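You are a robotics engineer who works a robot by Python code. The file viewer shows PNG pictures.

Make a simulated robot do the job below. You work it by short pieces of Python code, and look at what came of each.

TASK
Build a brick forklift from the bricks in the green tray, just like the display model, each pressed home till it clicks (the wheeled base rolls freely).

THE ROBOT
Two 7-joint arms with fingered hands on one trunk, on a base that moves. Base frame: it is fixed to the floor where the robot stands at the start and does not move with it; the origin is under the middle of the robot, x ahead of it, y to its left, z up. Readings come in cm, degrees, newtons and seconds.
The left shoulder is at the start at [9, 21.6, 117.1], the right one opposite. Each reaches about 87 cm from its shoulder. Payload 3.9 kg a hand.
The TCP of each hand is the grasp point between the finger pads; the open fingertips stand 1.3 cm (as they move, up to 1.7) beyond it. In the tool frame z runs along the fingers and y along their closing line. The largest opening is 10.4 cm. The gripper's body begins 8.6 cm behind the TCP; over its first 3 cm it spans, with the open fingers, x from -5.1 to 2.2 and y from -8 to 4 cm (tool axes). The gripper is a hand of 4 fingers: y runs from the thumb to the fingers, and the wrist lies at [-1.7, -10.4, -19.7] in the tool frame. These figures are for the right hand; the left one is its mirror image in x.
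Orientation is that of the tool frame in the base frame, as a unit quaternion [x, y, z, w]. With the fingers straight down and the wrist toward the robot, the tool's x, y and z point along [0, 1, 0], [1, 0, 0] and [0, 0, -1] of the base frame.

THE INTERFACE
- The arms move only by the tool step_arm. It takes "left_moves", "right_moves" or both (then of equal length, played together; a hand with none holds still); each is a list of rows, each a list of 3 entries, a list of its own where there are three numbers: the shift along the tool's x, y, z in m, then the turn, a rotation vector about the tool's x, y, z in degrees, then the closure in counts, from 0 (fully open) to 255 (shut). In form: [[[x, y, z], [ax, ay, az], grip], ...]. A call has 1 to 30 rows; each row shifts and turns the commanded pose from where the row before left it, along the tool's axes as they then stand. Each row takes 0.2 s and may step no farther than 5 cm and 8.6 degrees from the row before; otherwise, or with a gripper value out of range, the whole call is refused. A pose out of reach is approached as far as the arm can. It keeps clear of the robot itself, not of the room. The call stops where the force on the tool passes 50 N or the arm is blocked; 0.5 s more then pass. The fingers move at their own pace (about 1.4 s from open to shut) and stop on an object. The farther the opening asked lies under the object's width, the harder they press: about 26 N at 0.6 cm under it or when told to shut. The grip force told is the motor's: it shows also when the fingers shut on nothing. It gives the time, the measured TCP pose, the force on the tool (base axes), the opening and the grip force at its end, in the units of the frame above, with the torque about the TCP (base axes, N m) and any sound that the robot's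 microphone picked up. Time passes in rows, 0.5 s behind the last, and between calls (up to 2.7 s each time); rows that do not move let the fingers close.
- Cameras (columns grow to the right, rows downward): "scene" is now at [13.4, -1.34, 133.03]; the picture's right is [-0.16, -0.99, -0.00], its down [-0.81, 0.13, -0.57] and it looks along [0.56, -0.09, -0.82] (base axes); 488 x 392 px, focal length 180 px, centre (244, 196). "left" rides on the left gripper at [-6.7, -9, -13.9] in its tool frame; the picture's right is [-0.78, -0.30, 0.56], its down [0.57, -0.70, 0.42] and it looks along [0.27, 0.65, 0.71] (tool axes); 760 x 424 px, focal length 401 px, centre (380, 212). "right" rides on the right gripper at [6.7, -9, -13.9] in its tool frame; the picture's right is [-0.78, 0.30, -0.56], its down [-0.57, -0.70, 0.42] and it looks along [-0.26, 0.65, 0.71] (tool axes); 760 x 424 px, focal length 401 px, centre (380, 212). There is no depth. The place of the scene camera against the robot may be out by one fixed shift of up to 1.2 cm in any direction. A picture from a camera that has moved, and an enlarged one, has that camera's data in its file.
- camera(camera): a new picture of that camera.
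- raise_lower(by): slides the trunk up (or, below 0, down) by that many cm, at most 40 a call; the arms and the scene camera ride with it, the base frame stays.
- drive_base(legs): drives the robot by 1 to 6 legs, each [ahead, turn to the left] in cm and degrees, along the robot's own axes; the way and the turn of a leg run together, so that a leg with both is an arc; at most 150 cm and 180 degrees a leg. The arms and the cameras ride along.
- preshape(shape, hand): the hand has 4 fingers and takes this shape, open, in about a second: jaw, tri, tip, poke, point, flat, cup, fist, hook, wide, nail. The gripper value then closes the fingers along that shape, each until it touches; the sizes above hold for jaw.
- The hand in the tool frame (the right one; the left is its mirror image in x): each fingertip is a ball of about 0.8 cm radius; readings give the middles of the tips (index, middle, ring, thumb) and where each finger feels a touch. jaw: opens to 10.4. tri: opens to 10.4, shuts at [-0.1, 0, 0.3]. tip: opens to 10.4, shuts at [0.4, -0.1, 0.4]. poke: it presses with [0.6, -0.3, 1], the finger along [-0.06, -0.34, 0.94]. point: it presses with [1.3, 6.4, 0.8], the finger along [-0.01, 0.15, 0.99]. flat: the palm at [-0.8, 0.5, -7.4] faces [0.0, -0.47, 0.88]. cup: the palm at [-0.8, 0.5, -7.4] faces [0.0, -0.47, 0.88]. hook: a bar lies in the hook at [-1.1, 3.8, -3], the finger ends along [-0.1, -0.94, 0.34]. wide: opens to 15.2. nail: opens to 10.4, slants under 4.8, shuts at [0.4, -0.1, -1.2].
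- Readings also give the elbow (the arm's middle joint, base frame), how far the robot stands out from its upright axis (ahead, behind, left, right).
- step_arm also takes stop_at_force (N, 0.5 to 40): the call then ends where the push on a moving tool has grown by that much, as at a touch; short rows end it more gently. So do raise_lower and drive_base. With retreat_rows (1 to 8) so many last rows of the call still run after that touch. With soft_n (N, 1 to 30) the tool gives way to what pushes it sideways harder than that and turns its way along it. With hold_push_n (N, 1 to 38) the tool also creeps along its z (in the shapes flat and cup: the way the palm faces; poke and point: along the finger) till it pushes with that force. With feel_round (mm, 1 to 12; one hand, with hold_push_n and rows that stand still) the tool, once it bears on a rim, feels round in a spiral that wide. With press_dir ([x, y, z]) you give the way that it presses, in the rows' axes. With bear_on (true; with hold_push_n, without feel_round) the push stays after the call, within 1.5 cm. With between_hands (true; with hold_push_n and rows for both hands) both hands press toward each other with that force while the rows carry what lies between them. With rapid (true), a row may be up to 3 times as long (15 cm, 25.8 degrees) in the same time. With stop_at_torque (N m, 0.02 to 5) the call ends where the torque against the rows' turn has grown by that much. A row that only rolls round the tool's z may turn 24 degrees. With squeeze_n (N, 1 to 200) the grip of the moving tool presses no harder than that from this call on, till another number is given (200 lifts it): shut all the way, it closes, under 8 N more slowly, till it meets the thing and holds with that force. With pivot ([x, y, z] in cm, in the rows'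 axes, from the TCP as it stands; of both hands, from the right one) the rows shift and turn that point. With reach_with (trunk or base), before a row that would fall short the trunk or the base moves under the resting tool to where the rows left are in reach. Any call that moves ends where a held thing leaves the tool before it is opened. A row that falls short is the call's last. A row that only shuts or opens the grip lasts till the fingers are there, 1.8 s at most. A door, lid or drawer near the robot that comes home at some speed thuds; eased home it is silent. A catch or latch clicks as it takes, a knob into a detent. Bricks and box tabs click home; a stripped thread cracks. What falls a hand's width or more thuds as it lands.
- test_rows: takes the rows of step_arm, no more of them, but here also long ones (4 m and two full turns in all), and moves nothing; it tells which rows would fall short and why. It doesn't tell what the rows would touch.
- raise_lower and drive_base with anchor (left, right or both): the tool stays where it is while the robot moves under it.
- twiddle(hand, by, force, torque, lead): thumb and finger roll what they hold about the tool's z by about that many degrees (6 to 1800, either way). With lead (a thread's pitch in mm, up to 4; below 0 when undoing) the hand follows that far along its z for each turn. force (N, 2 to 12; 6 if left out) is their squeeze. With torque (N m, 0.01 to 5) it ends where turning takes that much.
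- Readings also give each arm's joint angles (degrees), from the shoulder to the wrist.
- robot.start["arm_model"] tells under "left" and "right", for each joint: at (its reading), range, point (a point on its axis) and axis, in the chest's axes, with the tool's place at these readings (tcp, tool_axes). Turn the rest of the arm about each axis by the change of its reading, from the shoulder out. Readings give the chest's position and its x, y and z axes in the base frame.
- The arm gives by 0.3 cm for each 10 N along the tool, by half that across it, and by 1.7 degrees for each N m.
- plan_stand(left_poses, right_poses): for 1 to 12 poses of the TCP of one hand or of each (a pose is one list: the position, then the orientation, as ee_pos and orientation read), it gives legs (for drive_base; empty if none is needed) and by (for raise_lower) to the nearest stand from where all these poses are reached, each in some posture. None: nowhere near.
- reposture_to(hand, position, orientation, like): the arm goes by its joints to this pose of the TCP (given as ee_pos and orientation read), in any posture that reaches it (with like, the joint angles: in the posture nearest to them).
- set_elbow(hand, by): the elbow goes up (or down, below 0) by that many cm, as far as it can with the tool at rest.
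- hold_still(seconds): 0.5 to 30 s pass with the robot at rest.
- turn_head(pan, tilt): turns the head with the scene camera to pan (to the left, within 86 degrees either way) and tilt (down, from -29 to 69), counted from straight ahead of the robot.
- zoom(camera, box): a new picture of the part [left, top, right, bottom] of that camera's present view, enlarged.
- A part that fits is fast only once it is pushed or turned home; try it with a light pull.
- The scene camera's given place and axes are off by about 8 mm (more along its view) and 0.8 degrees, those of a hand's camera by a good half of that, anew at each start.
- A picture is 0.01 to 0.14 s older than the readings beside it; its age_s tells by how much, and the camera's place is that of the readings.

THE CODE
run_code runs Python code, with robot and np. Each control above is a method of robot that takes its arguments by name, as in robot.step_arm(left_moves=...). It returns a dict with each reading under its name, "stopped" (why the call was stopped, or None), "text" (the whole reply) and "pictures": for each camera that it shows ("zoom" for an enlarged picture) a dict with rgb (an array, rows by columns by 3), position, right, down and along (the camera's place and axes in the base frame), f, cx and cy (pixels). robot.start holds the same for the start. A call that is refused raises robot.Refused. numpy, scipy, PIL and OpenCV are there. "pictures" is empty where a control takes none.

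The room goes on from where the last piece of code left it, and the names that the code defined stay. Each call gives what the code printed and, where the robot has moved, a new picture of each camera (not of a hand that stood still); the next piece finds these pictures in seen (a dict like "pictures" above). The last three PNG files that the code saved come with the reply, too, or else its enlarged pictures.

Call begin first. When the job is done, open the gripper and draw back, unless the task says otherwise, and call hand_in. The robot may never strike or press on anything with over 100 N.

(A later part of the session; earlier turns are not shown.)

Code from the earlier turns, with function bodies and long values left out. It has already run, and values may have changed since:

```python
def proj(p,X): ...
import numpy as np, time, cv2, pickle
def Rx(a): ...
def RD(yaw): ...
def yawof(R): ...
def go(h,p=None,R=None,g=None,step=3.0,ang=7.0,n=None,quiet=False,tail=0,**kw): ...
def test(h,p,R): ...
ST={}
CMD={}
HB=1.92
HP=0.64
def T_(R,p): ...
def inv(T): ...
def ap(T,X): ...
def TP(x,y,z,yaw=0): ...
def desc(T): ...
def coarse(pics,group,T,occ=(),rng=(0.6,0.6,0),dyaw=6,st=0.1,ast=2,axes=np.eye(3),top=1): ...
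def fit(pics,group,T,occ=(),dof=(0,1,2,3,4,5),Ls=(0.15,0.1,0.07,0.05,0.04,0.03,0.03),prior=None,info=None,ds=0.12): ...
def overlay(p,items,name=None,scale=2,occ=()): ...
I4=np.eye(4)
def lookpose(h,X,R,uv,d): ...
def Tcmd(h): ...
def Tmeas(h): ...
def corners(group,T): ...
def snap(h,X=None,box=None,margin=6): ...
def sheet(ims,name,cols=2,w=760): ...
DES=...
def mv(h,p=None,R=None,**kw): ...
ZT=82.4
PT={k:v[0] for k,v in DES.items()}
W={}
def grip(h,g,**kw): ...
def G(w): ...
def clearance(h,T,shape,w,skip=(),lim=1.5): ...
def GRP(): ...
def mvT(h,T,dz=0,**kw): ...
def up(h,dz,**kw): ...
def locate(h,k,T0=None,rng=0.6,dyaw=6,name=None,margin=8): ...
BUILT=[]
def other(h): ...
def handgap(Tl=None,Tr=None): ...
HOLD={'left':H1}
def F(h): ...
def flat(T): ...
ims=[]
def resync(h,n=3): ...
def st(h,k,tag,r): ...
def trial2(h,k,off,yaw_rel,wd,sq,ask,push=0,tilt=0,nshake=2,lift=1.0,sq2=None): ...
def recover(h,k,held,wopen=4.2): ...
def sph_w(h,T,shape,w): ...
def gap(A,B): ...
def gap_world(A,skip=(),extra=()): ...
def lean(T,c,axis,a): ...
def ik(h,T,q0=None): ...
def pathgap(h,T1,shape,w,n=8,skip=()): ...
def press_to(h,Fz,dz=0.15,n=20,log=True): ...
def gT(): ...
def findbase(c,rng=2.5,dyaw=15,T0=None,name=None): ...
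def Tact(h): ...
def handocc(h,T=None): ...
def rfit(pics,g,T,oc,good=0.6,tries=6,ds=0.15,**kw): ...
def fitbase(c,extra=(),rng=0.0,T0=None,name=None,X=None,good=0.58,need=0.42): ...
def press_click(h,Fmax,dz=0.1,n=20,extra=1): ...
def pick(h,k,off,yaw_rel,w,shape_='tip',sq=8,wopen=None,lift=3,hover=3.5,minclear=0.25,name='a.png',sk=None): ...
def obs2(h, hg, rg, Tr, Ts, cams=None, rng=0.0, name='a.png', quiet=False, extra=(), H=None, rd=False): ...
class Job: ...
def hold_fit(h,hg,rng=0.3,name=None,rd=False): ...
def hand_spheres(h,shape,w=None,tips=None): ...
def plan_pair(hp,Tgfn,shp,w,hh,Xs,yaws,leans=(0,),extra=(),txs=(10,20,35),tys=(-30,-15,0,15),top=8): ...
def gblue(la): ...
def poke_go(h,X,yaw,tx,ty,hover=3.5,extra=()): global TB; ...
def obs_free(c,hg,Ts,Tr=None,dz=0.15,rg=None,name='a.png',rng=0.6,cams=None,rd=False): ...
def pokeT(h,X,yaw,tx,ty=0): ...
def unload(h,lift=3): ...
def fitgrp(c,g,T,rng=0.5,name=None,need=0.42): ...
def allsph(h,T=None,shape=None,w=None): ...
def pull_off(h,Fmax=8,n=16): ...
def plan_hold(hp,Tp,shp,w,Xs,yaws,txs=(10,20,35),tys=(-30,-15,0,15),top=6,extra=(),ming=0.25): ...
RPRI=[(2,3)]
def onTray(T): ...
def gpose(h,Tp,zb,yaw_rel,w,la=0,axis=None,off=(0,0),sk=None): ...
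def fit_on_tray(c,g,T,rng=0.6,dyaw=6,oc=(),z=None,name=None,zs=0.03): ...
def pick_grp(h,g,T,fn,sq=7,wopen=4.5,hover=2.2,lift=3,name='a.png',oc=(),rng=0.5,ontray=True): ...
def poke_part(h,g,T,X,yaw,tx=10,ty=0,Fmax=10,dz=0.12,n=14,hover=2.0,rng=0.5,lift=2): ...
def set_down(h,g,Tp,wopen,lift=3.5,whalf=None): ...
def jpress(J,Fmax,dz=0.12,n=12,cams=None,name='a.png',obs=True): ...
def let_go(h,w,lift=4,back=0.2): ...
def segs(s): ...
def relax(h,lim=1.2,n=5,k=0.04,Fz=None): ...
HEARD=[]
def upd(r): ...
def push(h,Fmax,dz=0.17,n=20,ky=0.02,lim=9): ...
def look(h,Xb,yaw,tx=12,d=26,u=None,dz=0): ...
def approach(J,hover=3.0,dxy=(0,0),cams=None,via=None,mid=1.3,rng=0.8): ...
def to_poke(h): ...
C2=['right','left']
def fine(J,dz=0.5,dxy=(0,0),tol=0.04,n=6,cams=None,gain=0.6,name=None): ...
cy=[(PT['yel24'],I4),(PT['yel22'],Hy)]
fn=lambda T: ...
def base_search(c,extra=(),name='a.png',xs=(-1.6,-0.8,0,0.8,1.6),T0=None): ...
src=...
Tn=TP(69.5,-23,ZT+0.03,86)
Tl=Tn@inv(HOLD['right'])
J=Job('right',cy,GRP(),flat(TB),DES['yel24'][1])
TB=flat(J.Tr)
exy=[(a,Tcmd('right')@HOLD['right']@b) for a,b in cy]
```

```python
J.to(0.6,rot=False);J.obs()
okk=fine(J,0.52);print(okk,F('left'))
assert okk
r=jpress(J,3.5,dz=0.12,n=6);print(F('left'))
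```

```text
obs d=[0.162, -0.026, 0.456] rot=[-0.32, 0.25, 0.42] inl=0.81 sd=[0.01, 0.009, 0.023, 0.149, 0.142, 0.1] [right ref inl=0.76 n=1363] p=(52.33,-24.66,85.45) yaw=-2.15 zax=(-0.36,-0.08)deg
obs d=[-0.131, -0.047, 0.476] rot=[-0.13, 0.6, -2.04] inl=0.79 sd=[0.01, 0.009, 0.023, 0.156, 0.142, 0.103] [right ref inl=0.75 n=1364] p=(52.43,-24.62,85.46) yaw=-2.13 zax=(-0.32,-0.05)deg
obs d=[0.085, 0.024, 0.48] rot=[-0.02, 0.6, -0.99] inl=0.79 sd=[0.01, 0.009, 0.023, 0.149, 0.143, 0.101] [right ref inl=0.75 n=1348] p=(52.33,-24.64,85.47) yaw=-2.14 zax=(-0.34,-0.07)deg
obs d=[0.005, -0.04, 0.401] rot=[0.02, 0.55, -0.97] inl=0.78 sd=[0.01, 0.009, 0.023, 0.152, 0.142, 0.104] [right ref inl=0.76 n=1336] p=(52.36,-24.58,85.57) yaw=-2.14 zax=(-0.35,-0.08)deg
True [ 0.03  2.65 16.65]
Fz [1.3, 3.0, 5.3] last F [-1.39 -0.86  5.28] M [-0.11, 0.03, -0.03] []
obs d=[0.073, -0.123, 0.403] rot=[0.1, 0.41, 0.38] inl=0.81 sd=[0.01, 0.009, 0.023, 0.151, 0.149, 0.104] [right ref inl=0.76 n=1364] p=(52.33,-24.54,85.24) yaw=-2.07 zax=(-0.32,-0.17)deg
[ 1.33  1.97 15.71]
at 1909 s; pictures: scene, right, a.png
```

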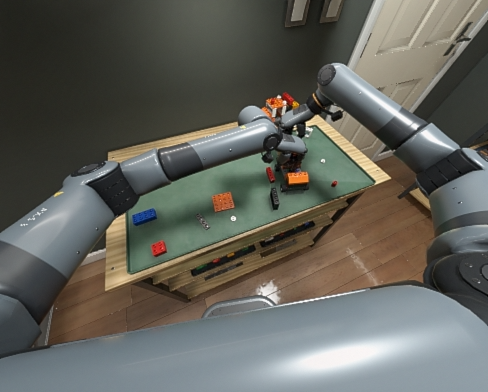

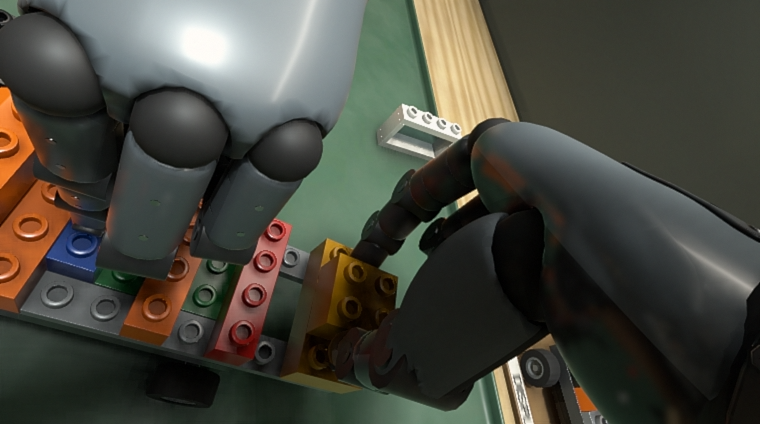

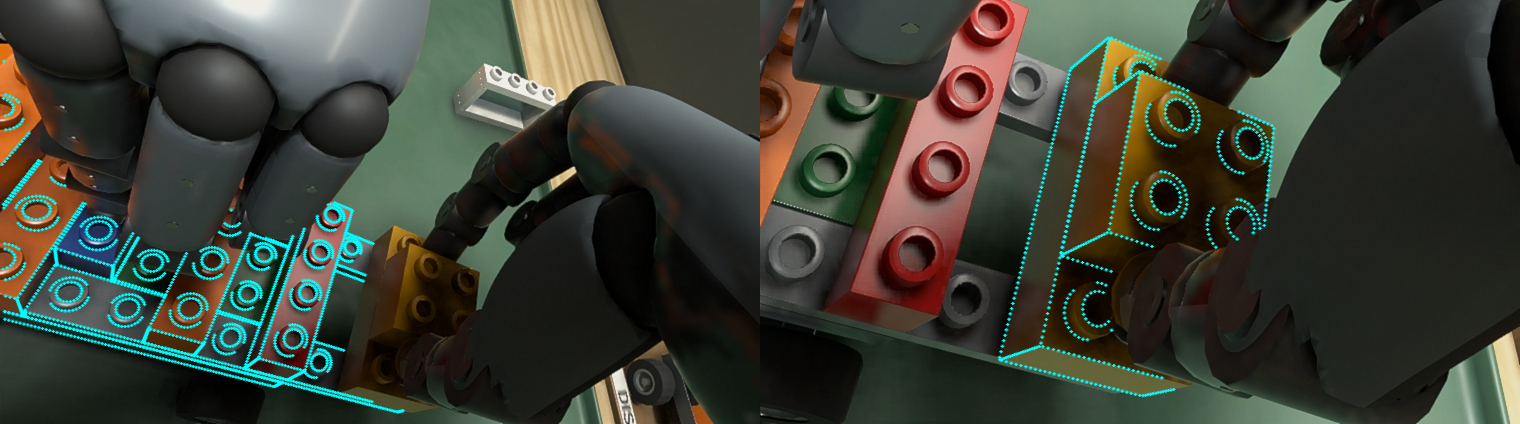

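```python
def engage(J,Fe=2.5,tries=5,cams=None,dxy=(0,0),tol=0.05):
    h=J.h
    for t in range(tries):
        if F(h)[2]>0.8:
            e0=Tcmd(h)[2,3]-Tmeas(h)[2,3];up(h,0.1+0.04*F(h)[2],tail=2,quiet=True);J.Tr[2,3]+=Tcmd(h)[2,3]-Tmeas(h)[2,3]-e0;J.obs(cams=cams)
        fine(J,0.46,dxy,cams=cams,tol=0.04,n=4)
        jpress(J,Fe,dz=0.09,n=6,cams=cams)
        if np.abs(J.d[:2]).max()<tol and J.d[2]<0.385 and abs(J.a[2])<1.0: return True
    return False
print(engage(J),F('left'))
```

```text
obs d=[0.08, -0.034, 0.395] rot=[-0.08, 0.37, 0.56] inl=0.79 sd=[0.01, 0.008, 0.023, 0.147, 0.143, 0.101] [right ref inl=0.76 n=1353] p=(52.35,-24.62,85.52) yaw=-2.14 zax=(-0.40,-0.12)deg
obs d=[0.037, -0.055, 0.405] rot=[0.13, 0.4, 0.58] inl=0.82 sd=[0.01, 0.009, 0.023, 0.148, 0.142, 0.101] [right ref inl=0.76 n=1346] p=(52.34,-24.57,85.55) yaw=-2.13 zax=(-0.40,-0.05)deg
obs d=[0.003, -0.102, 0.433] rot=[0.07, 0.32, 0.53] inl=0.78 sd=[0.01, 0.009, 0.023, 0.146, 0.144, 0.102] [right ref inl=0.78 n=1324] p=(52.36,-24.50,85.56) yaw=-2.10 zax=(-0.34,-0.07)deg
obs d=[-0.029, -0.029, 0.446] rot=[0.05, 0.37, 0.54] inl=0.79 sd=[0.01, 0.008, 0.023, 0.146, 0.145, 0.103] [right ref inl=0.77 n=1329] p=(52.39,-24.51,85.57) yaw=-2.12 zax=(-0.36,-0.07)deg
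Fz [-0.1, 1.5, 1.8, 3.2] last F [ 0.12 -1.3   3.2 ] M [-0.04, 0.01, -0.02] []
obs d=[0.003, -0.002, 0.323] rot=[-0.04, -1.62, -0.11] inl=0.8 sd=[0.01, 0.009, 0.023, 0.15, 0.144, 0.104] [right ref inl=0.74 n=1355] p=(52.44,-24.55,85.37) yaw=-2.12 zax=(-0.31,-0.07)deg
True [-0.1   2.25 16.11]
at 1915 s; pictures: scene, a.png
```

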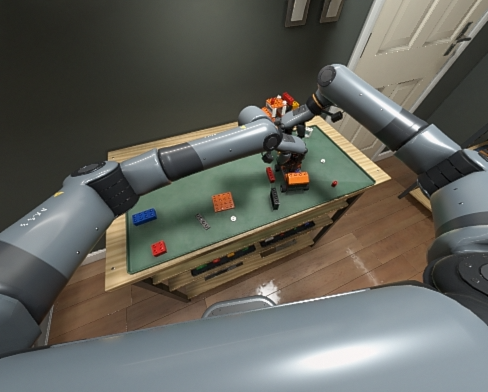

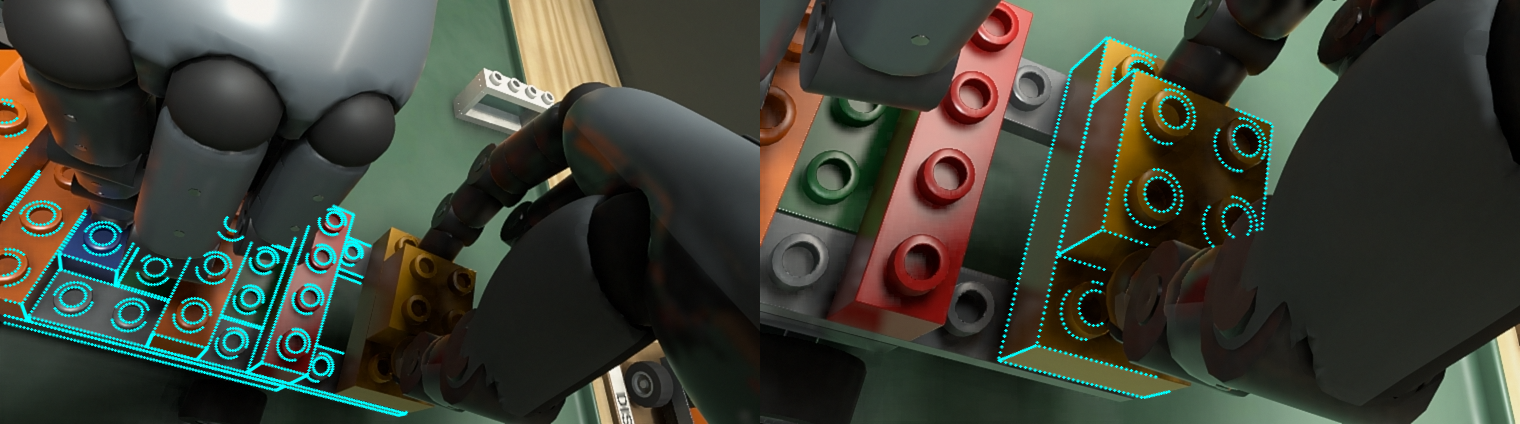

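```python
go('right',CMD['right'][0]+[0.06,0,0],tail=2,quiet=True)
grip('right',255,squeeze_n=13,tail=3,quiet=True);print(ST['right_gripper_width'],F('right'))
r=jpress(J,13,dz=0.15,n=8);print(np.round(HOLD['right'][:3,3],2),F('left'))
```

```text
2.51 [-0.88 -1.01  2.02]
   >>> heard click at 1922.6
Fz [5.1, 6.3, 9.1, 8.4, 10.2, 12.9, 15.0] last F [-1.6  -0.35 15.  ] M [-0.19, 0.13, -0.07] [(5, {'heard': 'click'})]
obs d=[0.002, 0.01, -0.036] rot=[0.12, 0.24, -0.01] inl=0.81 sd=[0.011, 0.009, 0.023, 0.155, 0.165, 0.116] [right ref inl=0.77 n=1334] p=(52.35,-24.60,84.75) yaw=-1.76 zax=(0.00,-0.37)deg
[ 0.41 -0.22  3.58] [ 1.97  0.54 14.14]
at 1924 s; pictures: scene, right, a.png
```

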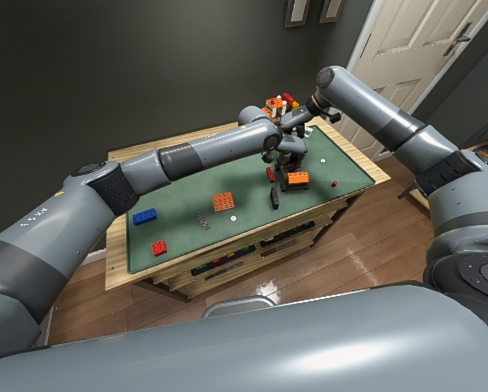

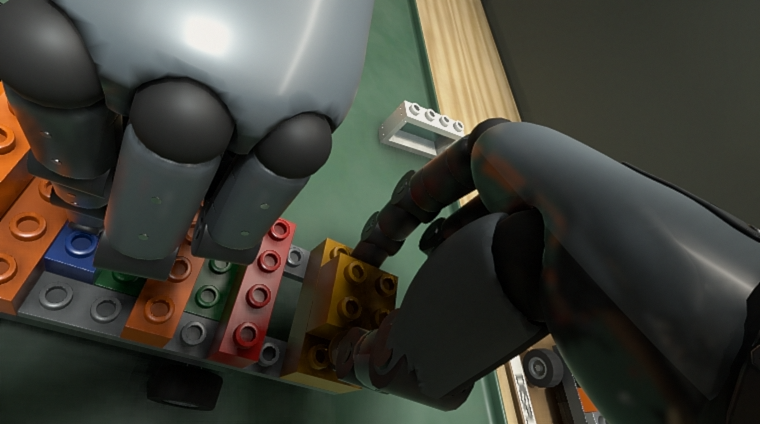

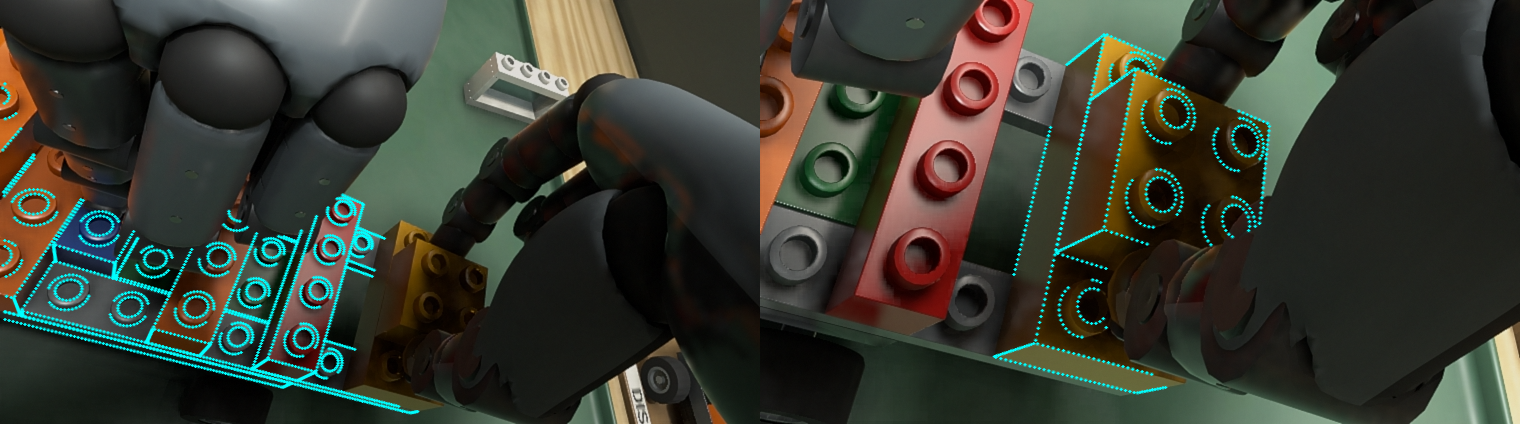

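```python
BUILT+=['yel24','yel22'];TB=flat(J.Tr);TB[2,3]=85.6
up('right',0.75,step=0.3,tail=2,quiet=True);print(F('right'));grip('right',G(3.1),tail=2,quiet=True);grip('right',G(4.3),tail=3,quiet=True)
up('right',1.5,step=0.5,quiet=True)
unload('left',lift=2.0)
go('left',CMD['left'][0]+[-0.5,5,4],quiet=True)
up('right',5,step=1,quiet=True)
X=ap(W['winK'],[0,0,2])
R=RD(-75)@Rx(-15);pl=lookpose('left',X,R,(560,230),27);R2=RD(75)@Rx(-15);pr=lookpose('right',X,R2,(200,230),30)
print(pl,pr,handgap(T_(R,pl),T_(R2,pr)),gap_world(sph_w('right',T_(R2,pr),'tip',4.3)),gap_world(sph_w('left',T_(R,pl),'poke',0)))
```

```text
[-1.59 -0.7   2.95]
[49.75 -8.23 93.73] [ 49.14 -25.8   95.44] 11.0 3.876920088639219 9.556158045255202
at 1935 s; pictures: scene, right, left
```

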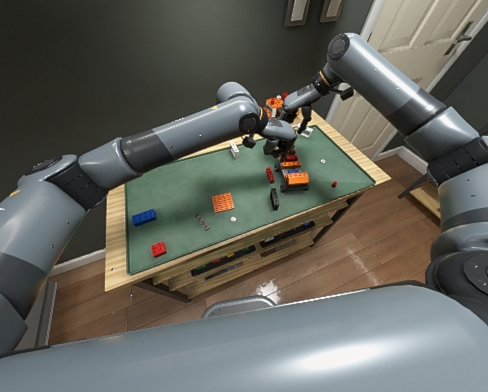

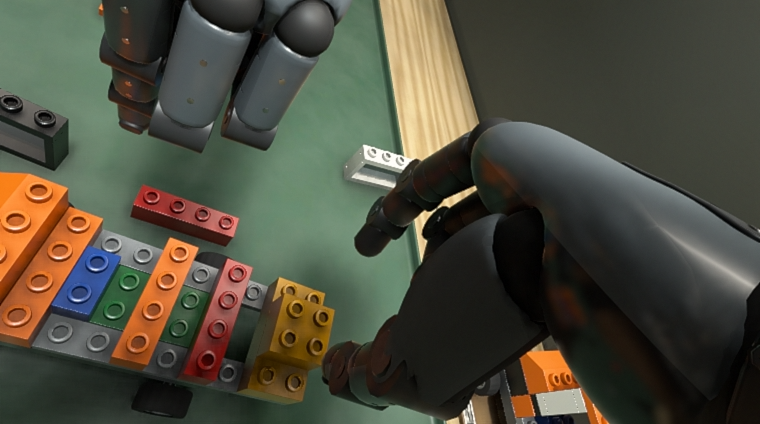

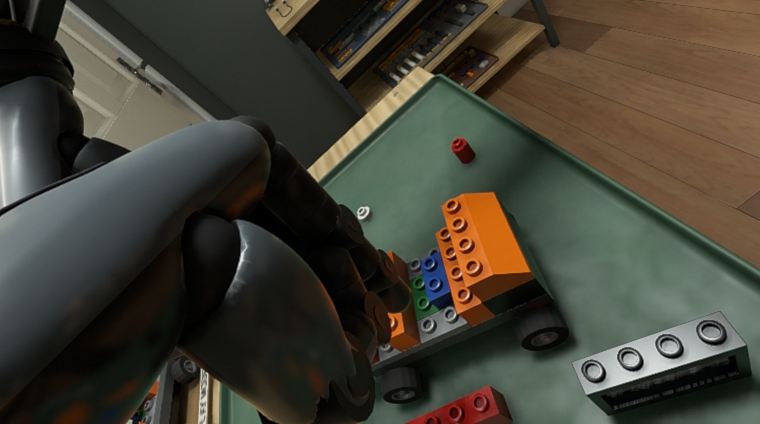

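```python
X=ap(W['winA'],[0,0,2])
R2=RD(65)@Rx(-20);pr=lookpose('right',X,R2,(230,200),26)
R=RD(-80)@Rx(-20);pl=lookpose('left',X,R,(530,200),28)
print(pl,pr,handgap(T_(R,pl),T_(R2,pr)),ik('right',T_(R2,pr))[1:],ik('left',T_(R,pl))[1:])
mv('left',[55,8,98],RD(-75),quiet=True)
mv('left',pl,R,quiet=True,tail=2);mv('right',pr,R2,quiet=True,tail=2)
ims=[]
for c in('right','left'):
    T,q=locate(c,'winA',rng=0.8)
    ims.append(q['rgb'])
    xs=np.arange(-3.4,3.4,0.01);ys=np.arange(1.2,-1.2,-0.01)
    Xg=np.stack(list(np.meshgrid(xs,ys))+[np.full((len(ys),len(xs)),HP)],-1)
    uv=proj(q,ap(T,Xg)).astype(np.float32);im=cv2.remap(q['rgb'],uv[...,0],uv[...,1],cv2.INTER_CUBIC)
    for y in(-0.77,0,0.77): cv2.line(im,(0,int((1.2-y)*100)),(60,int((1.2-y)*100)),(255,0,255),1)
    ims.append(im)
sheet(ims,'a.png')
```

```text
[75.15  4.24 91.56] [ 72.65 -16.13  89.81] 14.7 (0.004259952883608424, 50.36278553556015) (2.90670794945379, 18.614399463813974)
NOT OK left [75.15  4.24 91.56] left hand would fall short: row 6 (row 6: the arm is stretched; short by 1.5 cm and 1.0 degrees; no clear posture reaches the last pose from here; it does with the base 10.0 cm ahead and 0.0 to the left; it does with the tool turn
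Traceback (most recent call last):
  File "code189", line 6, in <module>
    mv('left',pl,R,quiet=True,tail=2);mv('right',pr,R2,quiet=True,tail=2)
    ~~^^^^^^^^^^^^^^^^^^^^^^^^^^^^^^^
  File "code18", line 8, in mv
    if not ok(h,p,R): raise RuntimeError('unreachable')
                      ^^^^^^^^^^^^^^^^^^^^^^^^^^^^^^^^^
RuntimeError: unreachable
at 1937 s; pictures: scene, left
```

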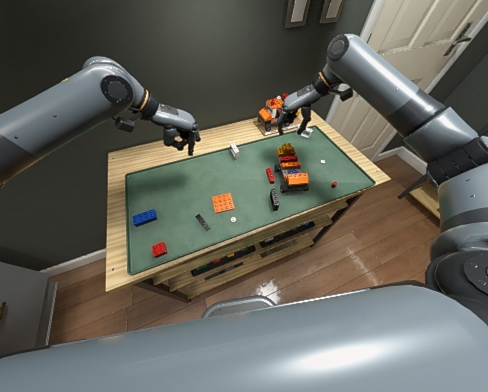

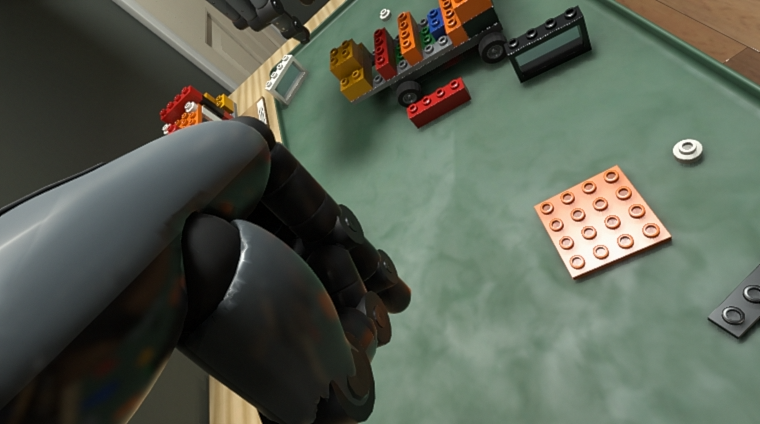

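```python
R=RD(-62)@Rx(-20);pl=lookpose('left',X,R,(500,190),29)
R2=RD(60)@Rx(-20);pr=lookpose('right',X,R2,(230,190),29);print(pl,pr,gap_world(sph_w('right',T_(R2,pr),'tip',4.3)))
mv('left',pl,R,quiet=True,tail=2);mv('right',pr,R2,quiet=True,tail=2)
ims=[]
for c in('right','left'):
    T,q=locate(c,'winA',rng=0.8)
    ims.append(q['rgb'])
    xs=np.arange(-3.4,3.4,0.01);ys=np.arange(1.2,-1.2,-0.01)
    Xg=np.stack(list(np.meshgrid(xs,ys))+[np.full((len(ys),len(xs)),HP)],-1)
    uv=proj(q,ap(T,Xg)).astype(np.float32);im=cv2.remap(q['rgb'],uv[...,0],uv[...,1],cv2.INTER_CUBIC)
    for y in(-0.77,0,0.77): cv2.line(im,(0,int((1.2-y)*100)),(60,int((1.2-y)*100)),(255,0,255),1)
    ims.append(im)
sheet(ims,'a.png')
```

```text
[69.73  6.74 90.84] [ 70.86 -19.    91.21] 4.49925427051745
locate winA p=(69.09,-6.12,82.48) yaw=13.86 zax=(0.00,0.00)deg {'n': 432, 'inl': 0.8, 'rms': 0.0108, 'sd': [0.015, 0.03, 0.024, 0.145]}
locate winA p=(68.98,-6.16,82.67) yaw=13.27 zax=(0.00,0.00)deg {'n': 427, 'inl': 0.81, 'rms': 0.0111, 'sd': [0.012, 0.024, 0.019, 0.179]}
at 1941 s; pictures: scene, right, left, a.png
```

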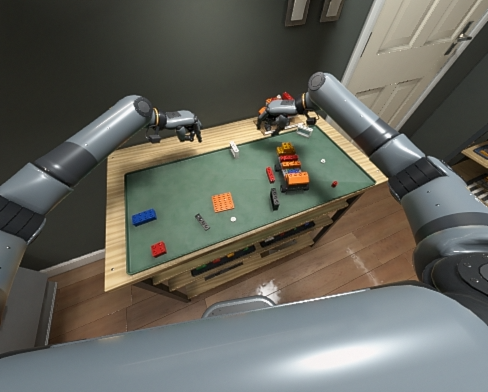

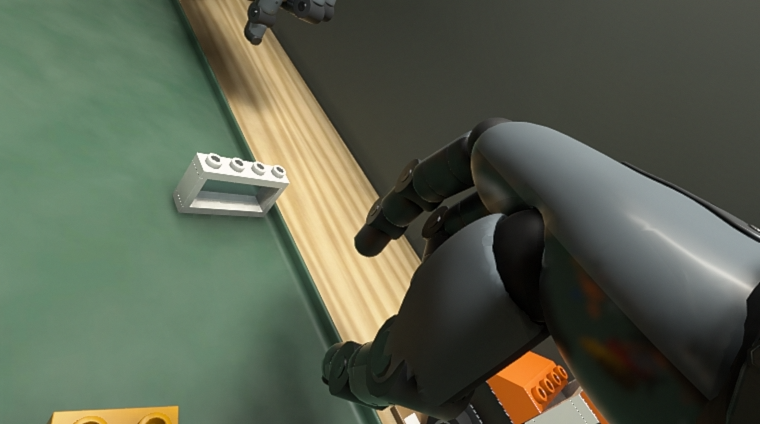

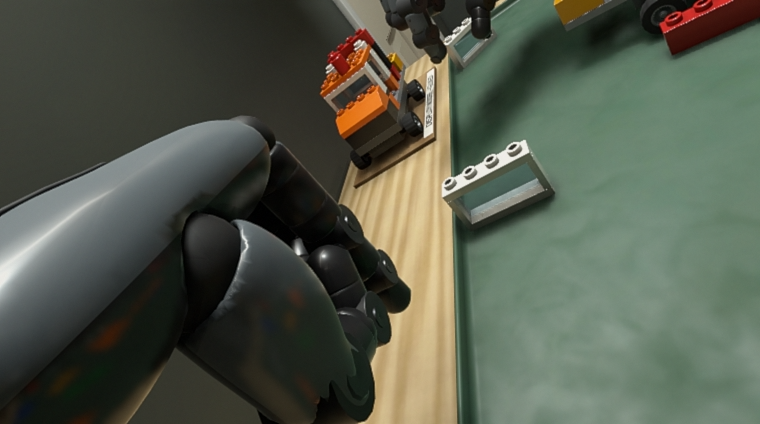

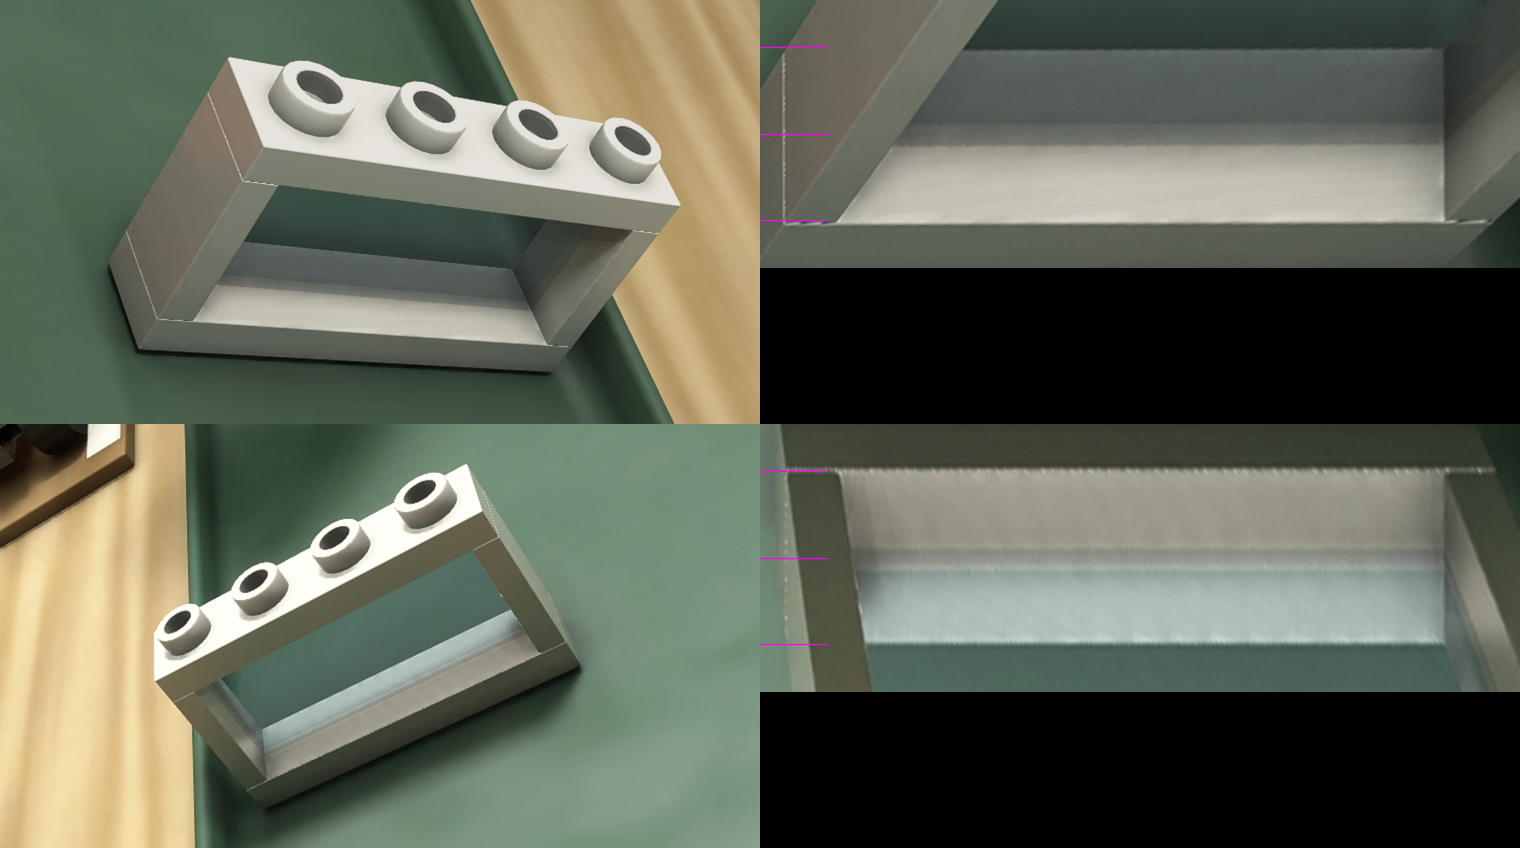

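```python
mv('left',[52,30,100],RD(-40),quiet=True)
k='winA';g1=[(PT[k],I4)];gp=[(PT['plate14'],I4)]
W[k]=TP(69.05,-6.14,82.45,13.6)
fn=lambda T:gpose('right',T,2.3,0,6.34)
Tg=fn(W[k]);print(clearance('right',Tg,'tip',7.6))
Tt=gpose('right',W['plate14']@TP(0,0,HP),2.3,0,6.34);print(yawof(Tt[:3,:3]),ik('right',Tt),clearance('right',Tt,'tip',7.6))
up('right',3,quiet=True);grip('right',G(7.6),quiet=True)
mv('right',[*Tg[:2,3],94],Tg[:3,:3],quiet=True);resync('right')
pick_grp('right',g1,W[k],fn,sq=8,wopen=7.6,hover=4.0,rng=0.6,lift=7)
W.pop(k)
Hw=TP(0,0,HP)
Tt=W['plate14']@Hw@inv(HOLD['right'])
print(test('right',Tt[:3,3]+[0,0,5],Tt[:3,:3])['text'])
```

```text
{'winA': 0.59, 'tray': 1.52}
23.684521050203276 (array([ 49.12,  35.66, -77.7 , 131.56,  18.18, -87.1 ,  76.83]), 0.0035802214077721587, 12.43576402881925) {'tray': 2.11}
resync right [-0.02 -0.19 -0.07] [ 0.16 -0.05 -0.08]
tray fit p=(68.88,-6.11,82.52) yaw=13.74 zax=(0.00,0.00)deg 0.9 430
tray fit p=(68.92,-6.20,82.40) yaw=13.94 zax=(-0.00,0.00)deg 0.79 424
closed w 6.02 gf 7.9 [ 0.04  0.04 -0.1 ] [[1.03, 3.75, 0.37], [-0.07, -3.84, 0.28]]
hold p=(69.07,-6.32,83.49) yaw=14.48 zax=(0.10,0.12)deg tool [0.38 0.09 2.56] 0.82 w 6.15
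every row is in reach
right fingertips at the last pose, as now bent (base frame): [[42.7, 9.3, 90.3], [39.9, 5.9, 96.5], [40.4, 4.0, 97.2], [36.3, 5.5, 90.5]]
at 1959 s; pictures: scene, right, left, a.png
```

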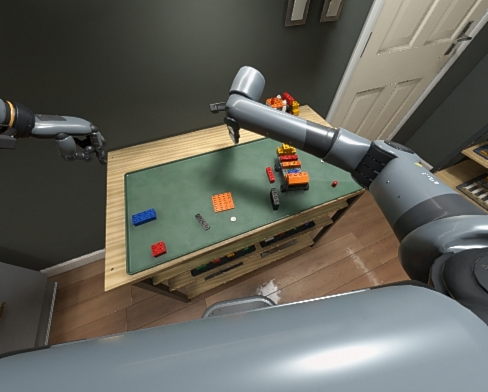

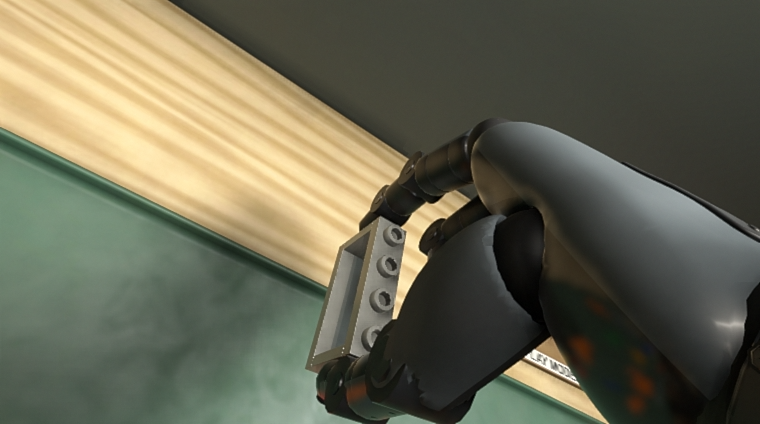

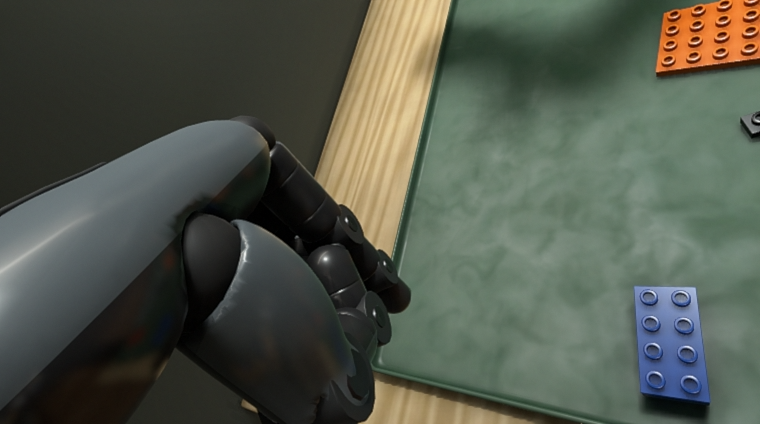

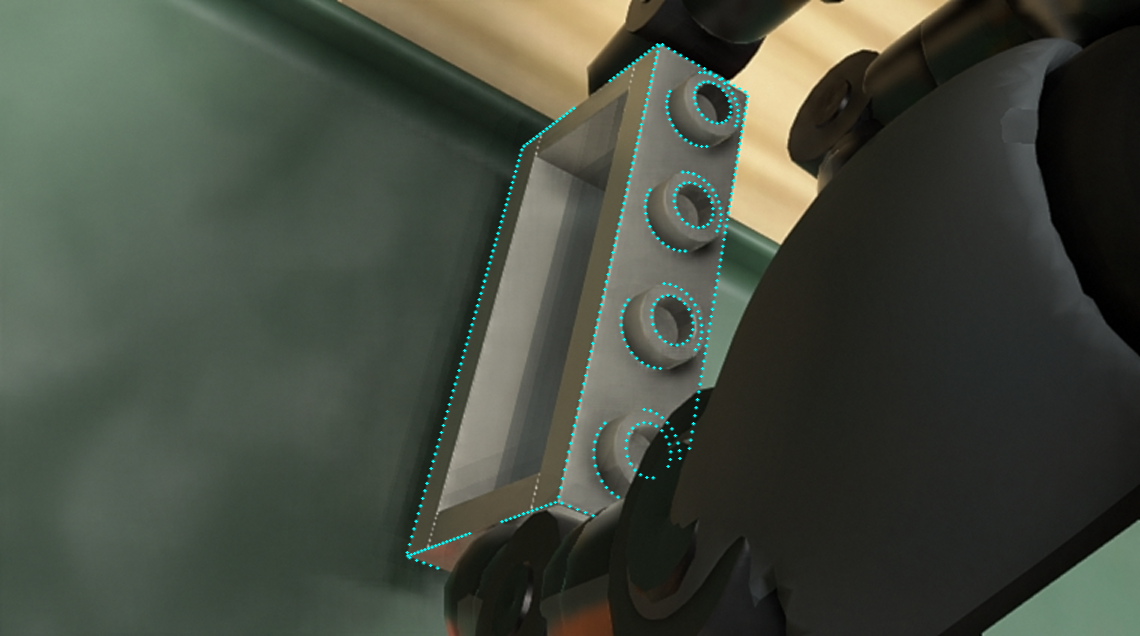

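```python
mv('right',[*Tt[:2,3],CMD['right'][0][2]],Tt[:3,:3],quiet=True,ang=6,step=2.5)
mvT('right',Tt,3.5,tail=2,quiet=True);resync('right')
hold_fit('right',g1)
W['plate14'],q=fit_on_tray('right',gp,W['plate14'],rng=0.9,oc=[(PT[k],Tcmd('right')@HOLD['right'])],zs=0.3,name='b.png')
X=ap(W['plate14'],[0,0,1.5])
for yaw in(-40,-55,-70):
  for d in(26,30):
    R=RD(yaw)@Rx(-15);pl=lookpose('left',X,R,(600,240),d);print(yaw,d,pl,handgap(T_(R,pl),None),handgap(T_(R,pl),Tt),np.round(ik('left',T_(R,pl))[1:],1))
```

```text
resync right [-0.15  0.19  0.16] [ 0.09  0.13 -0.01]
hold p=(39.44,7.44,87.03) yaw=31.44 zax=(0.41,-0.74)deg tool [0.39 0.11 2.63] 0.8 w 6.1
tray fit p=(39.41,7.52,82.51) yaw=31.42 zax=(0.00,-0.00)deg 0.94 371
-40 26 [42.52 17.5  93.29] 5.2 6.1 [0.1 0. ]
-40 30 [40.94 19.39 96.44] 7.6 8.6 [6.3 0. ]
-55 26 [45.   16.35 93.29] 4.5 5.4 [0.  1.8]
-55 30 [43.96 18.59 96.44] 7.0 8.0 [0.  1.6]
-70 26 [47.09 14.61 93.29] 3.7 4.8 [ 0.  12.6]
-70 30 [46.67 17.04 96.44] 6.3 7.4 [ 0.  12.7]
at 1965 s; pictures: scene, right, b.png
```

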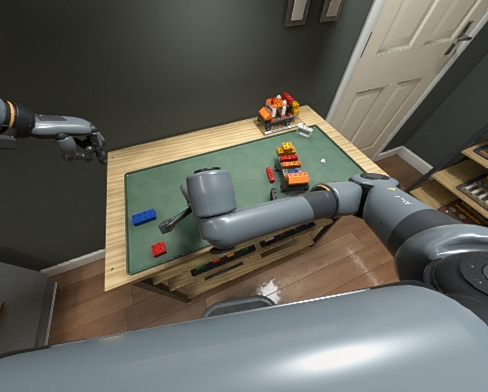

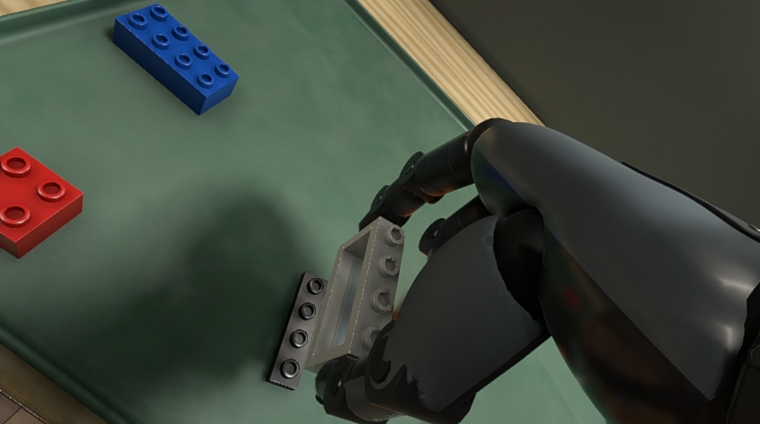

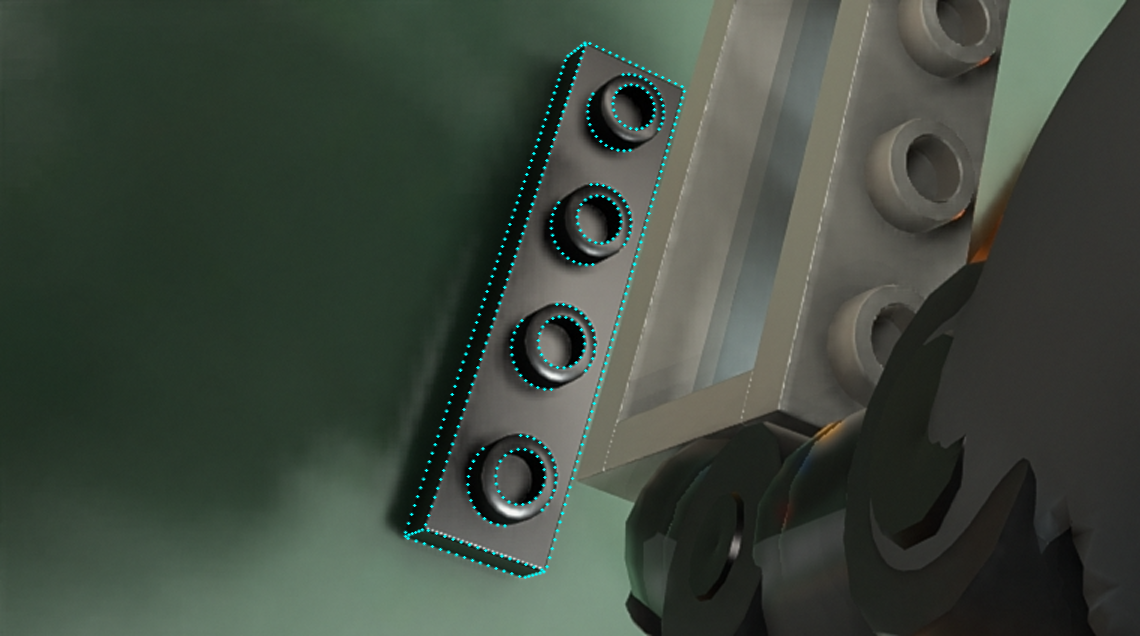

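```python
R=RD(-78)@Rx(-18);pl=lookpose('left',X,R,(590,240),28);print(pl,handgap(T_(R,pl),None))
mv('left',pl+[2,6,2],R,quiet=True);mv('left',pl,R,quiet=True,tail=2);resync('left')
RPRI[0]=(2,2,0.15,0.05,0.05,10)
J=Job('right',g1,gp,W['plate14'],Hw)
J.obs(cams=C2,rng=0.3)
J.to(1.3);J.obs(cams=C2)
J.to(0.6,rot=np.abs(J.a).max()>0.8);J.obs(cams=C2,name='a.png')
```

```text
[47.36 15.41 94.41] 4.7
resync left [-0.05  0.03 -0.08] [ 0.06  0.02 -0.14]
obs d=[-0.073, -0.027, 3.98] rot=[0.77, -0.08, -0.02] inl=0.76 sd=[0.007, 0.007, 0.007, 0.114, 0.119, 0.113] [right ref inl=0.94 n=300] [left ref inl=0.85 n=300] p=(39.43,7.51,82.51) yaw=31.38 zax=(0.01,-0.00)deg
obs d=[-0.009, -0.085, 1.223] rot=[0.31, 0.2, 0.03] inl=0.8 sd=[0.008, 0.006, 0.007, 0.111, 0.133, 0.111] [right ref inl=0.89 n=140] [left ref inl=0.8 n=193] p=(39.41,7.59,82.53) yaw=31.31 zax=(0.01,0.00)deg
obs d=[-0.032, -0.003, 0.667] rot=[0.32, 0.23, 0.04] inl=0.75 sd=[0.009, 0.006, 0.007, 0.108, 0.142, 0.112] [right ref inl=0.98 n=109] [left ref inl=0.86 n=140] p=(39.43,7.61,82.48) yaw=31.29 zax=(0.00,0.00)deg
at 1973 s; pictures: scene, right, left, a.png
```

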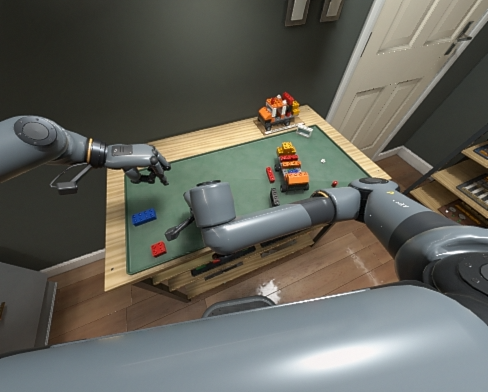

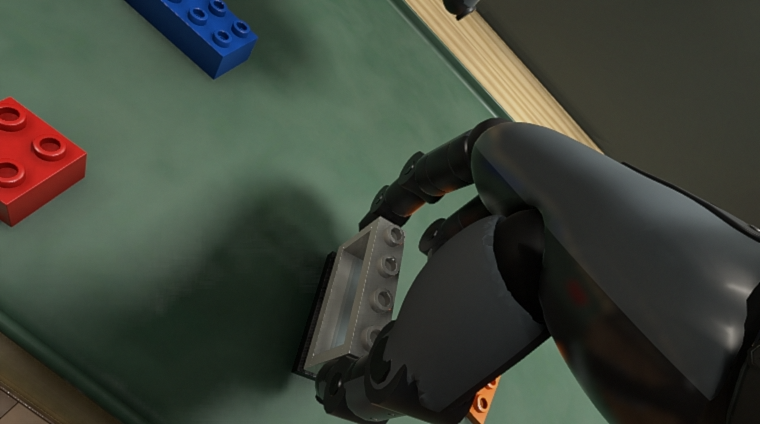

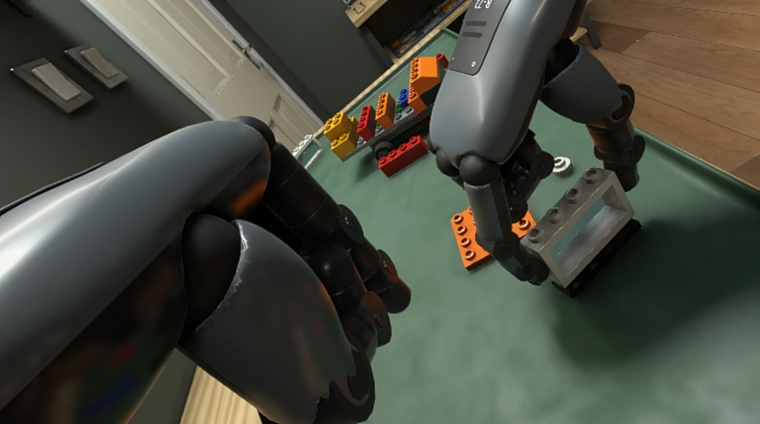

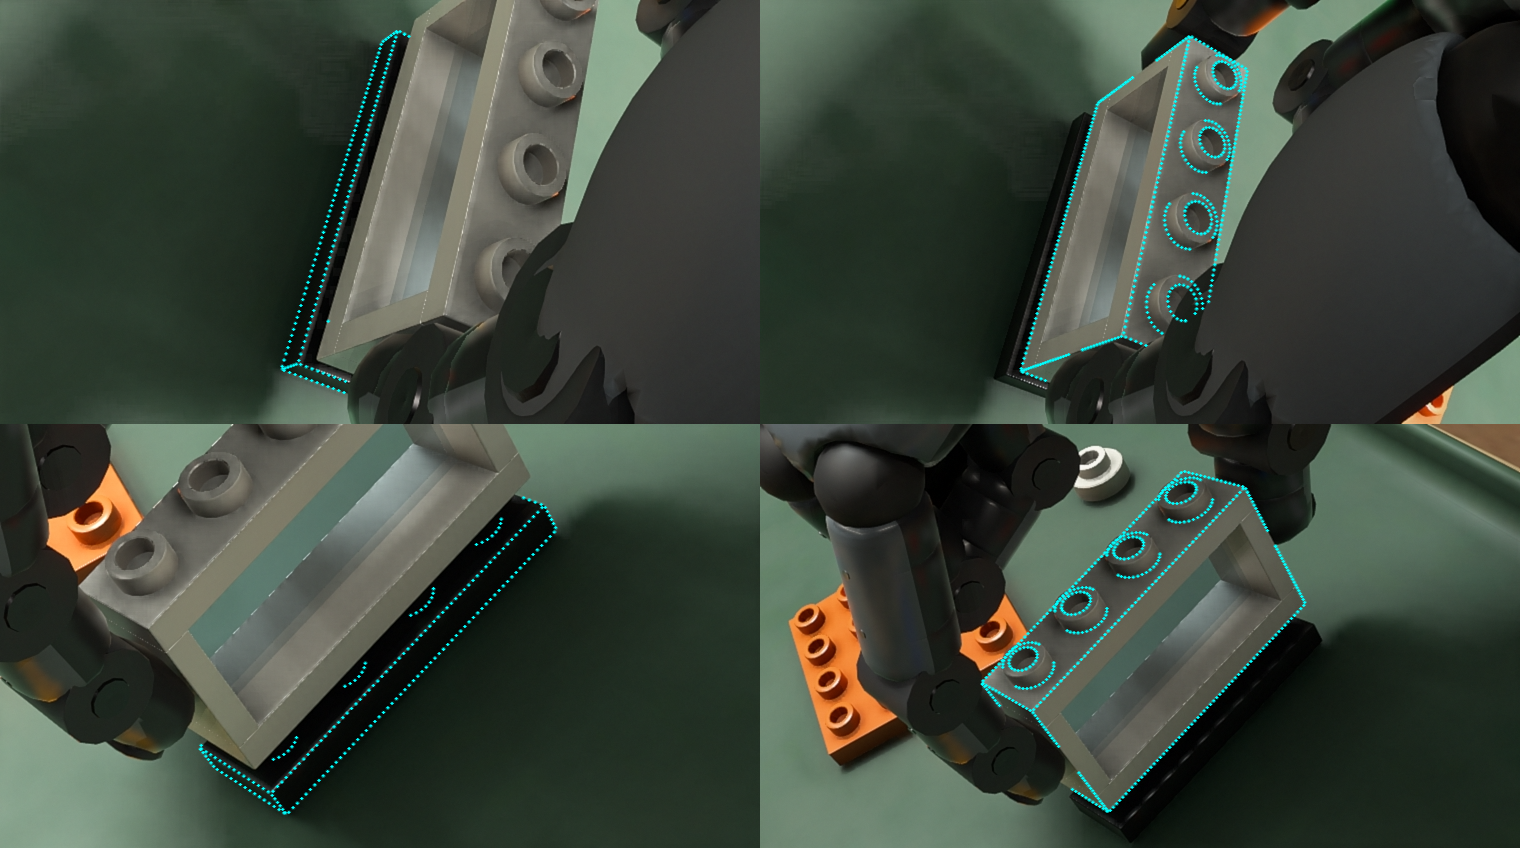

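```python
okk=engage(J,cams=C2,tries=3);print(okk)
if okk:
    RPRI[0]=(2,2,0.5,0.3,0.3,10)
    grip('right',255,squeeze_n=14,tail=3,quiet=True);print(ST['right_gripper_width'],F('right'))
    r=jpress(J,15,dz=0.2,n=7,cams=C2);print(np.round(HOLD['right'][:3,3],2))
```

```text
obs d=[-0.004, 0.006, 0.52] rot=[0.39, 0.17, 0.08] inl=0.79 sd=[0.008, 0.006, 0.007, 0.105, 0.129, 0.108] [right ref inl=0.97 n=105] [left ref inl=0.92 n=125] p=(39.44,7.60,82.48) yaw=31.30 zax=(0.00,0.00)deg
Fz [-0.1, -0.2, 1.5, 2.8] last F [-0.86 -0.81  2.81] M [-0.02, -0.03, 0.0] []
obs d=[0.002, 0.012, 0.339] rot=[-1.58, 0.15, 0.15] inl=0.67 sd=[0.008, 0.006, 0.008, 0.107, 0.133, 0.11] [right ref inl=0.96 n=102] [left ref inl=0.98 n=110] p=(39.41,7.51,82.40) yaw=31.24 zax=(0.00,0.00)deg
True
5.98 [-0.66 -0.63  2.83]
   >>> heard click at 1983.5
Fz [4.1, 7.5, 8.1, 11.1, 13.0, 14.1, 14.9] last F [-0.72 -0.38 14.87] M [0.05, 0.05, 0.03] [(5, {'heard': 'click'})]
Traceback (most recent call last):
  File "code194", line 5, in <module>
    r=jpress(J,15,dz=0.2,n=7,cams=C2);print(np.round(HOLD['right'][:3,3],2))
  File "code139", line 6, in jpress
    try: J.obs(cams=cams,name=name)
         ~~~~~^^^^^^^^^^^^^^^^^^^^^
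ValueError: need at least one array to concatenate
at 1984 s; pictures: scene, right, a.png
```

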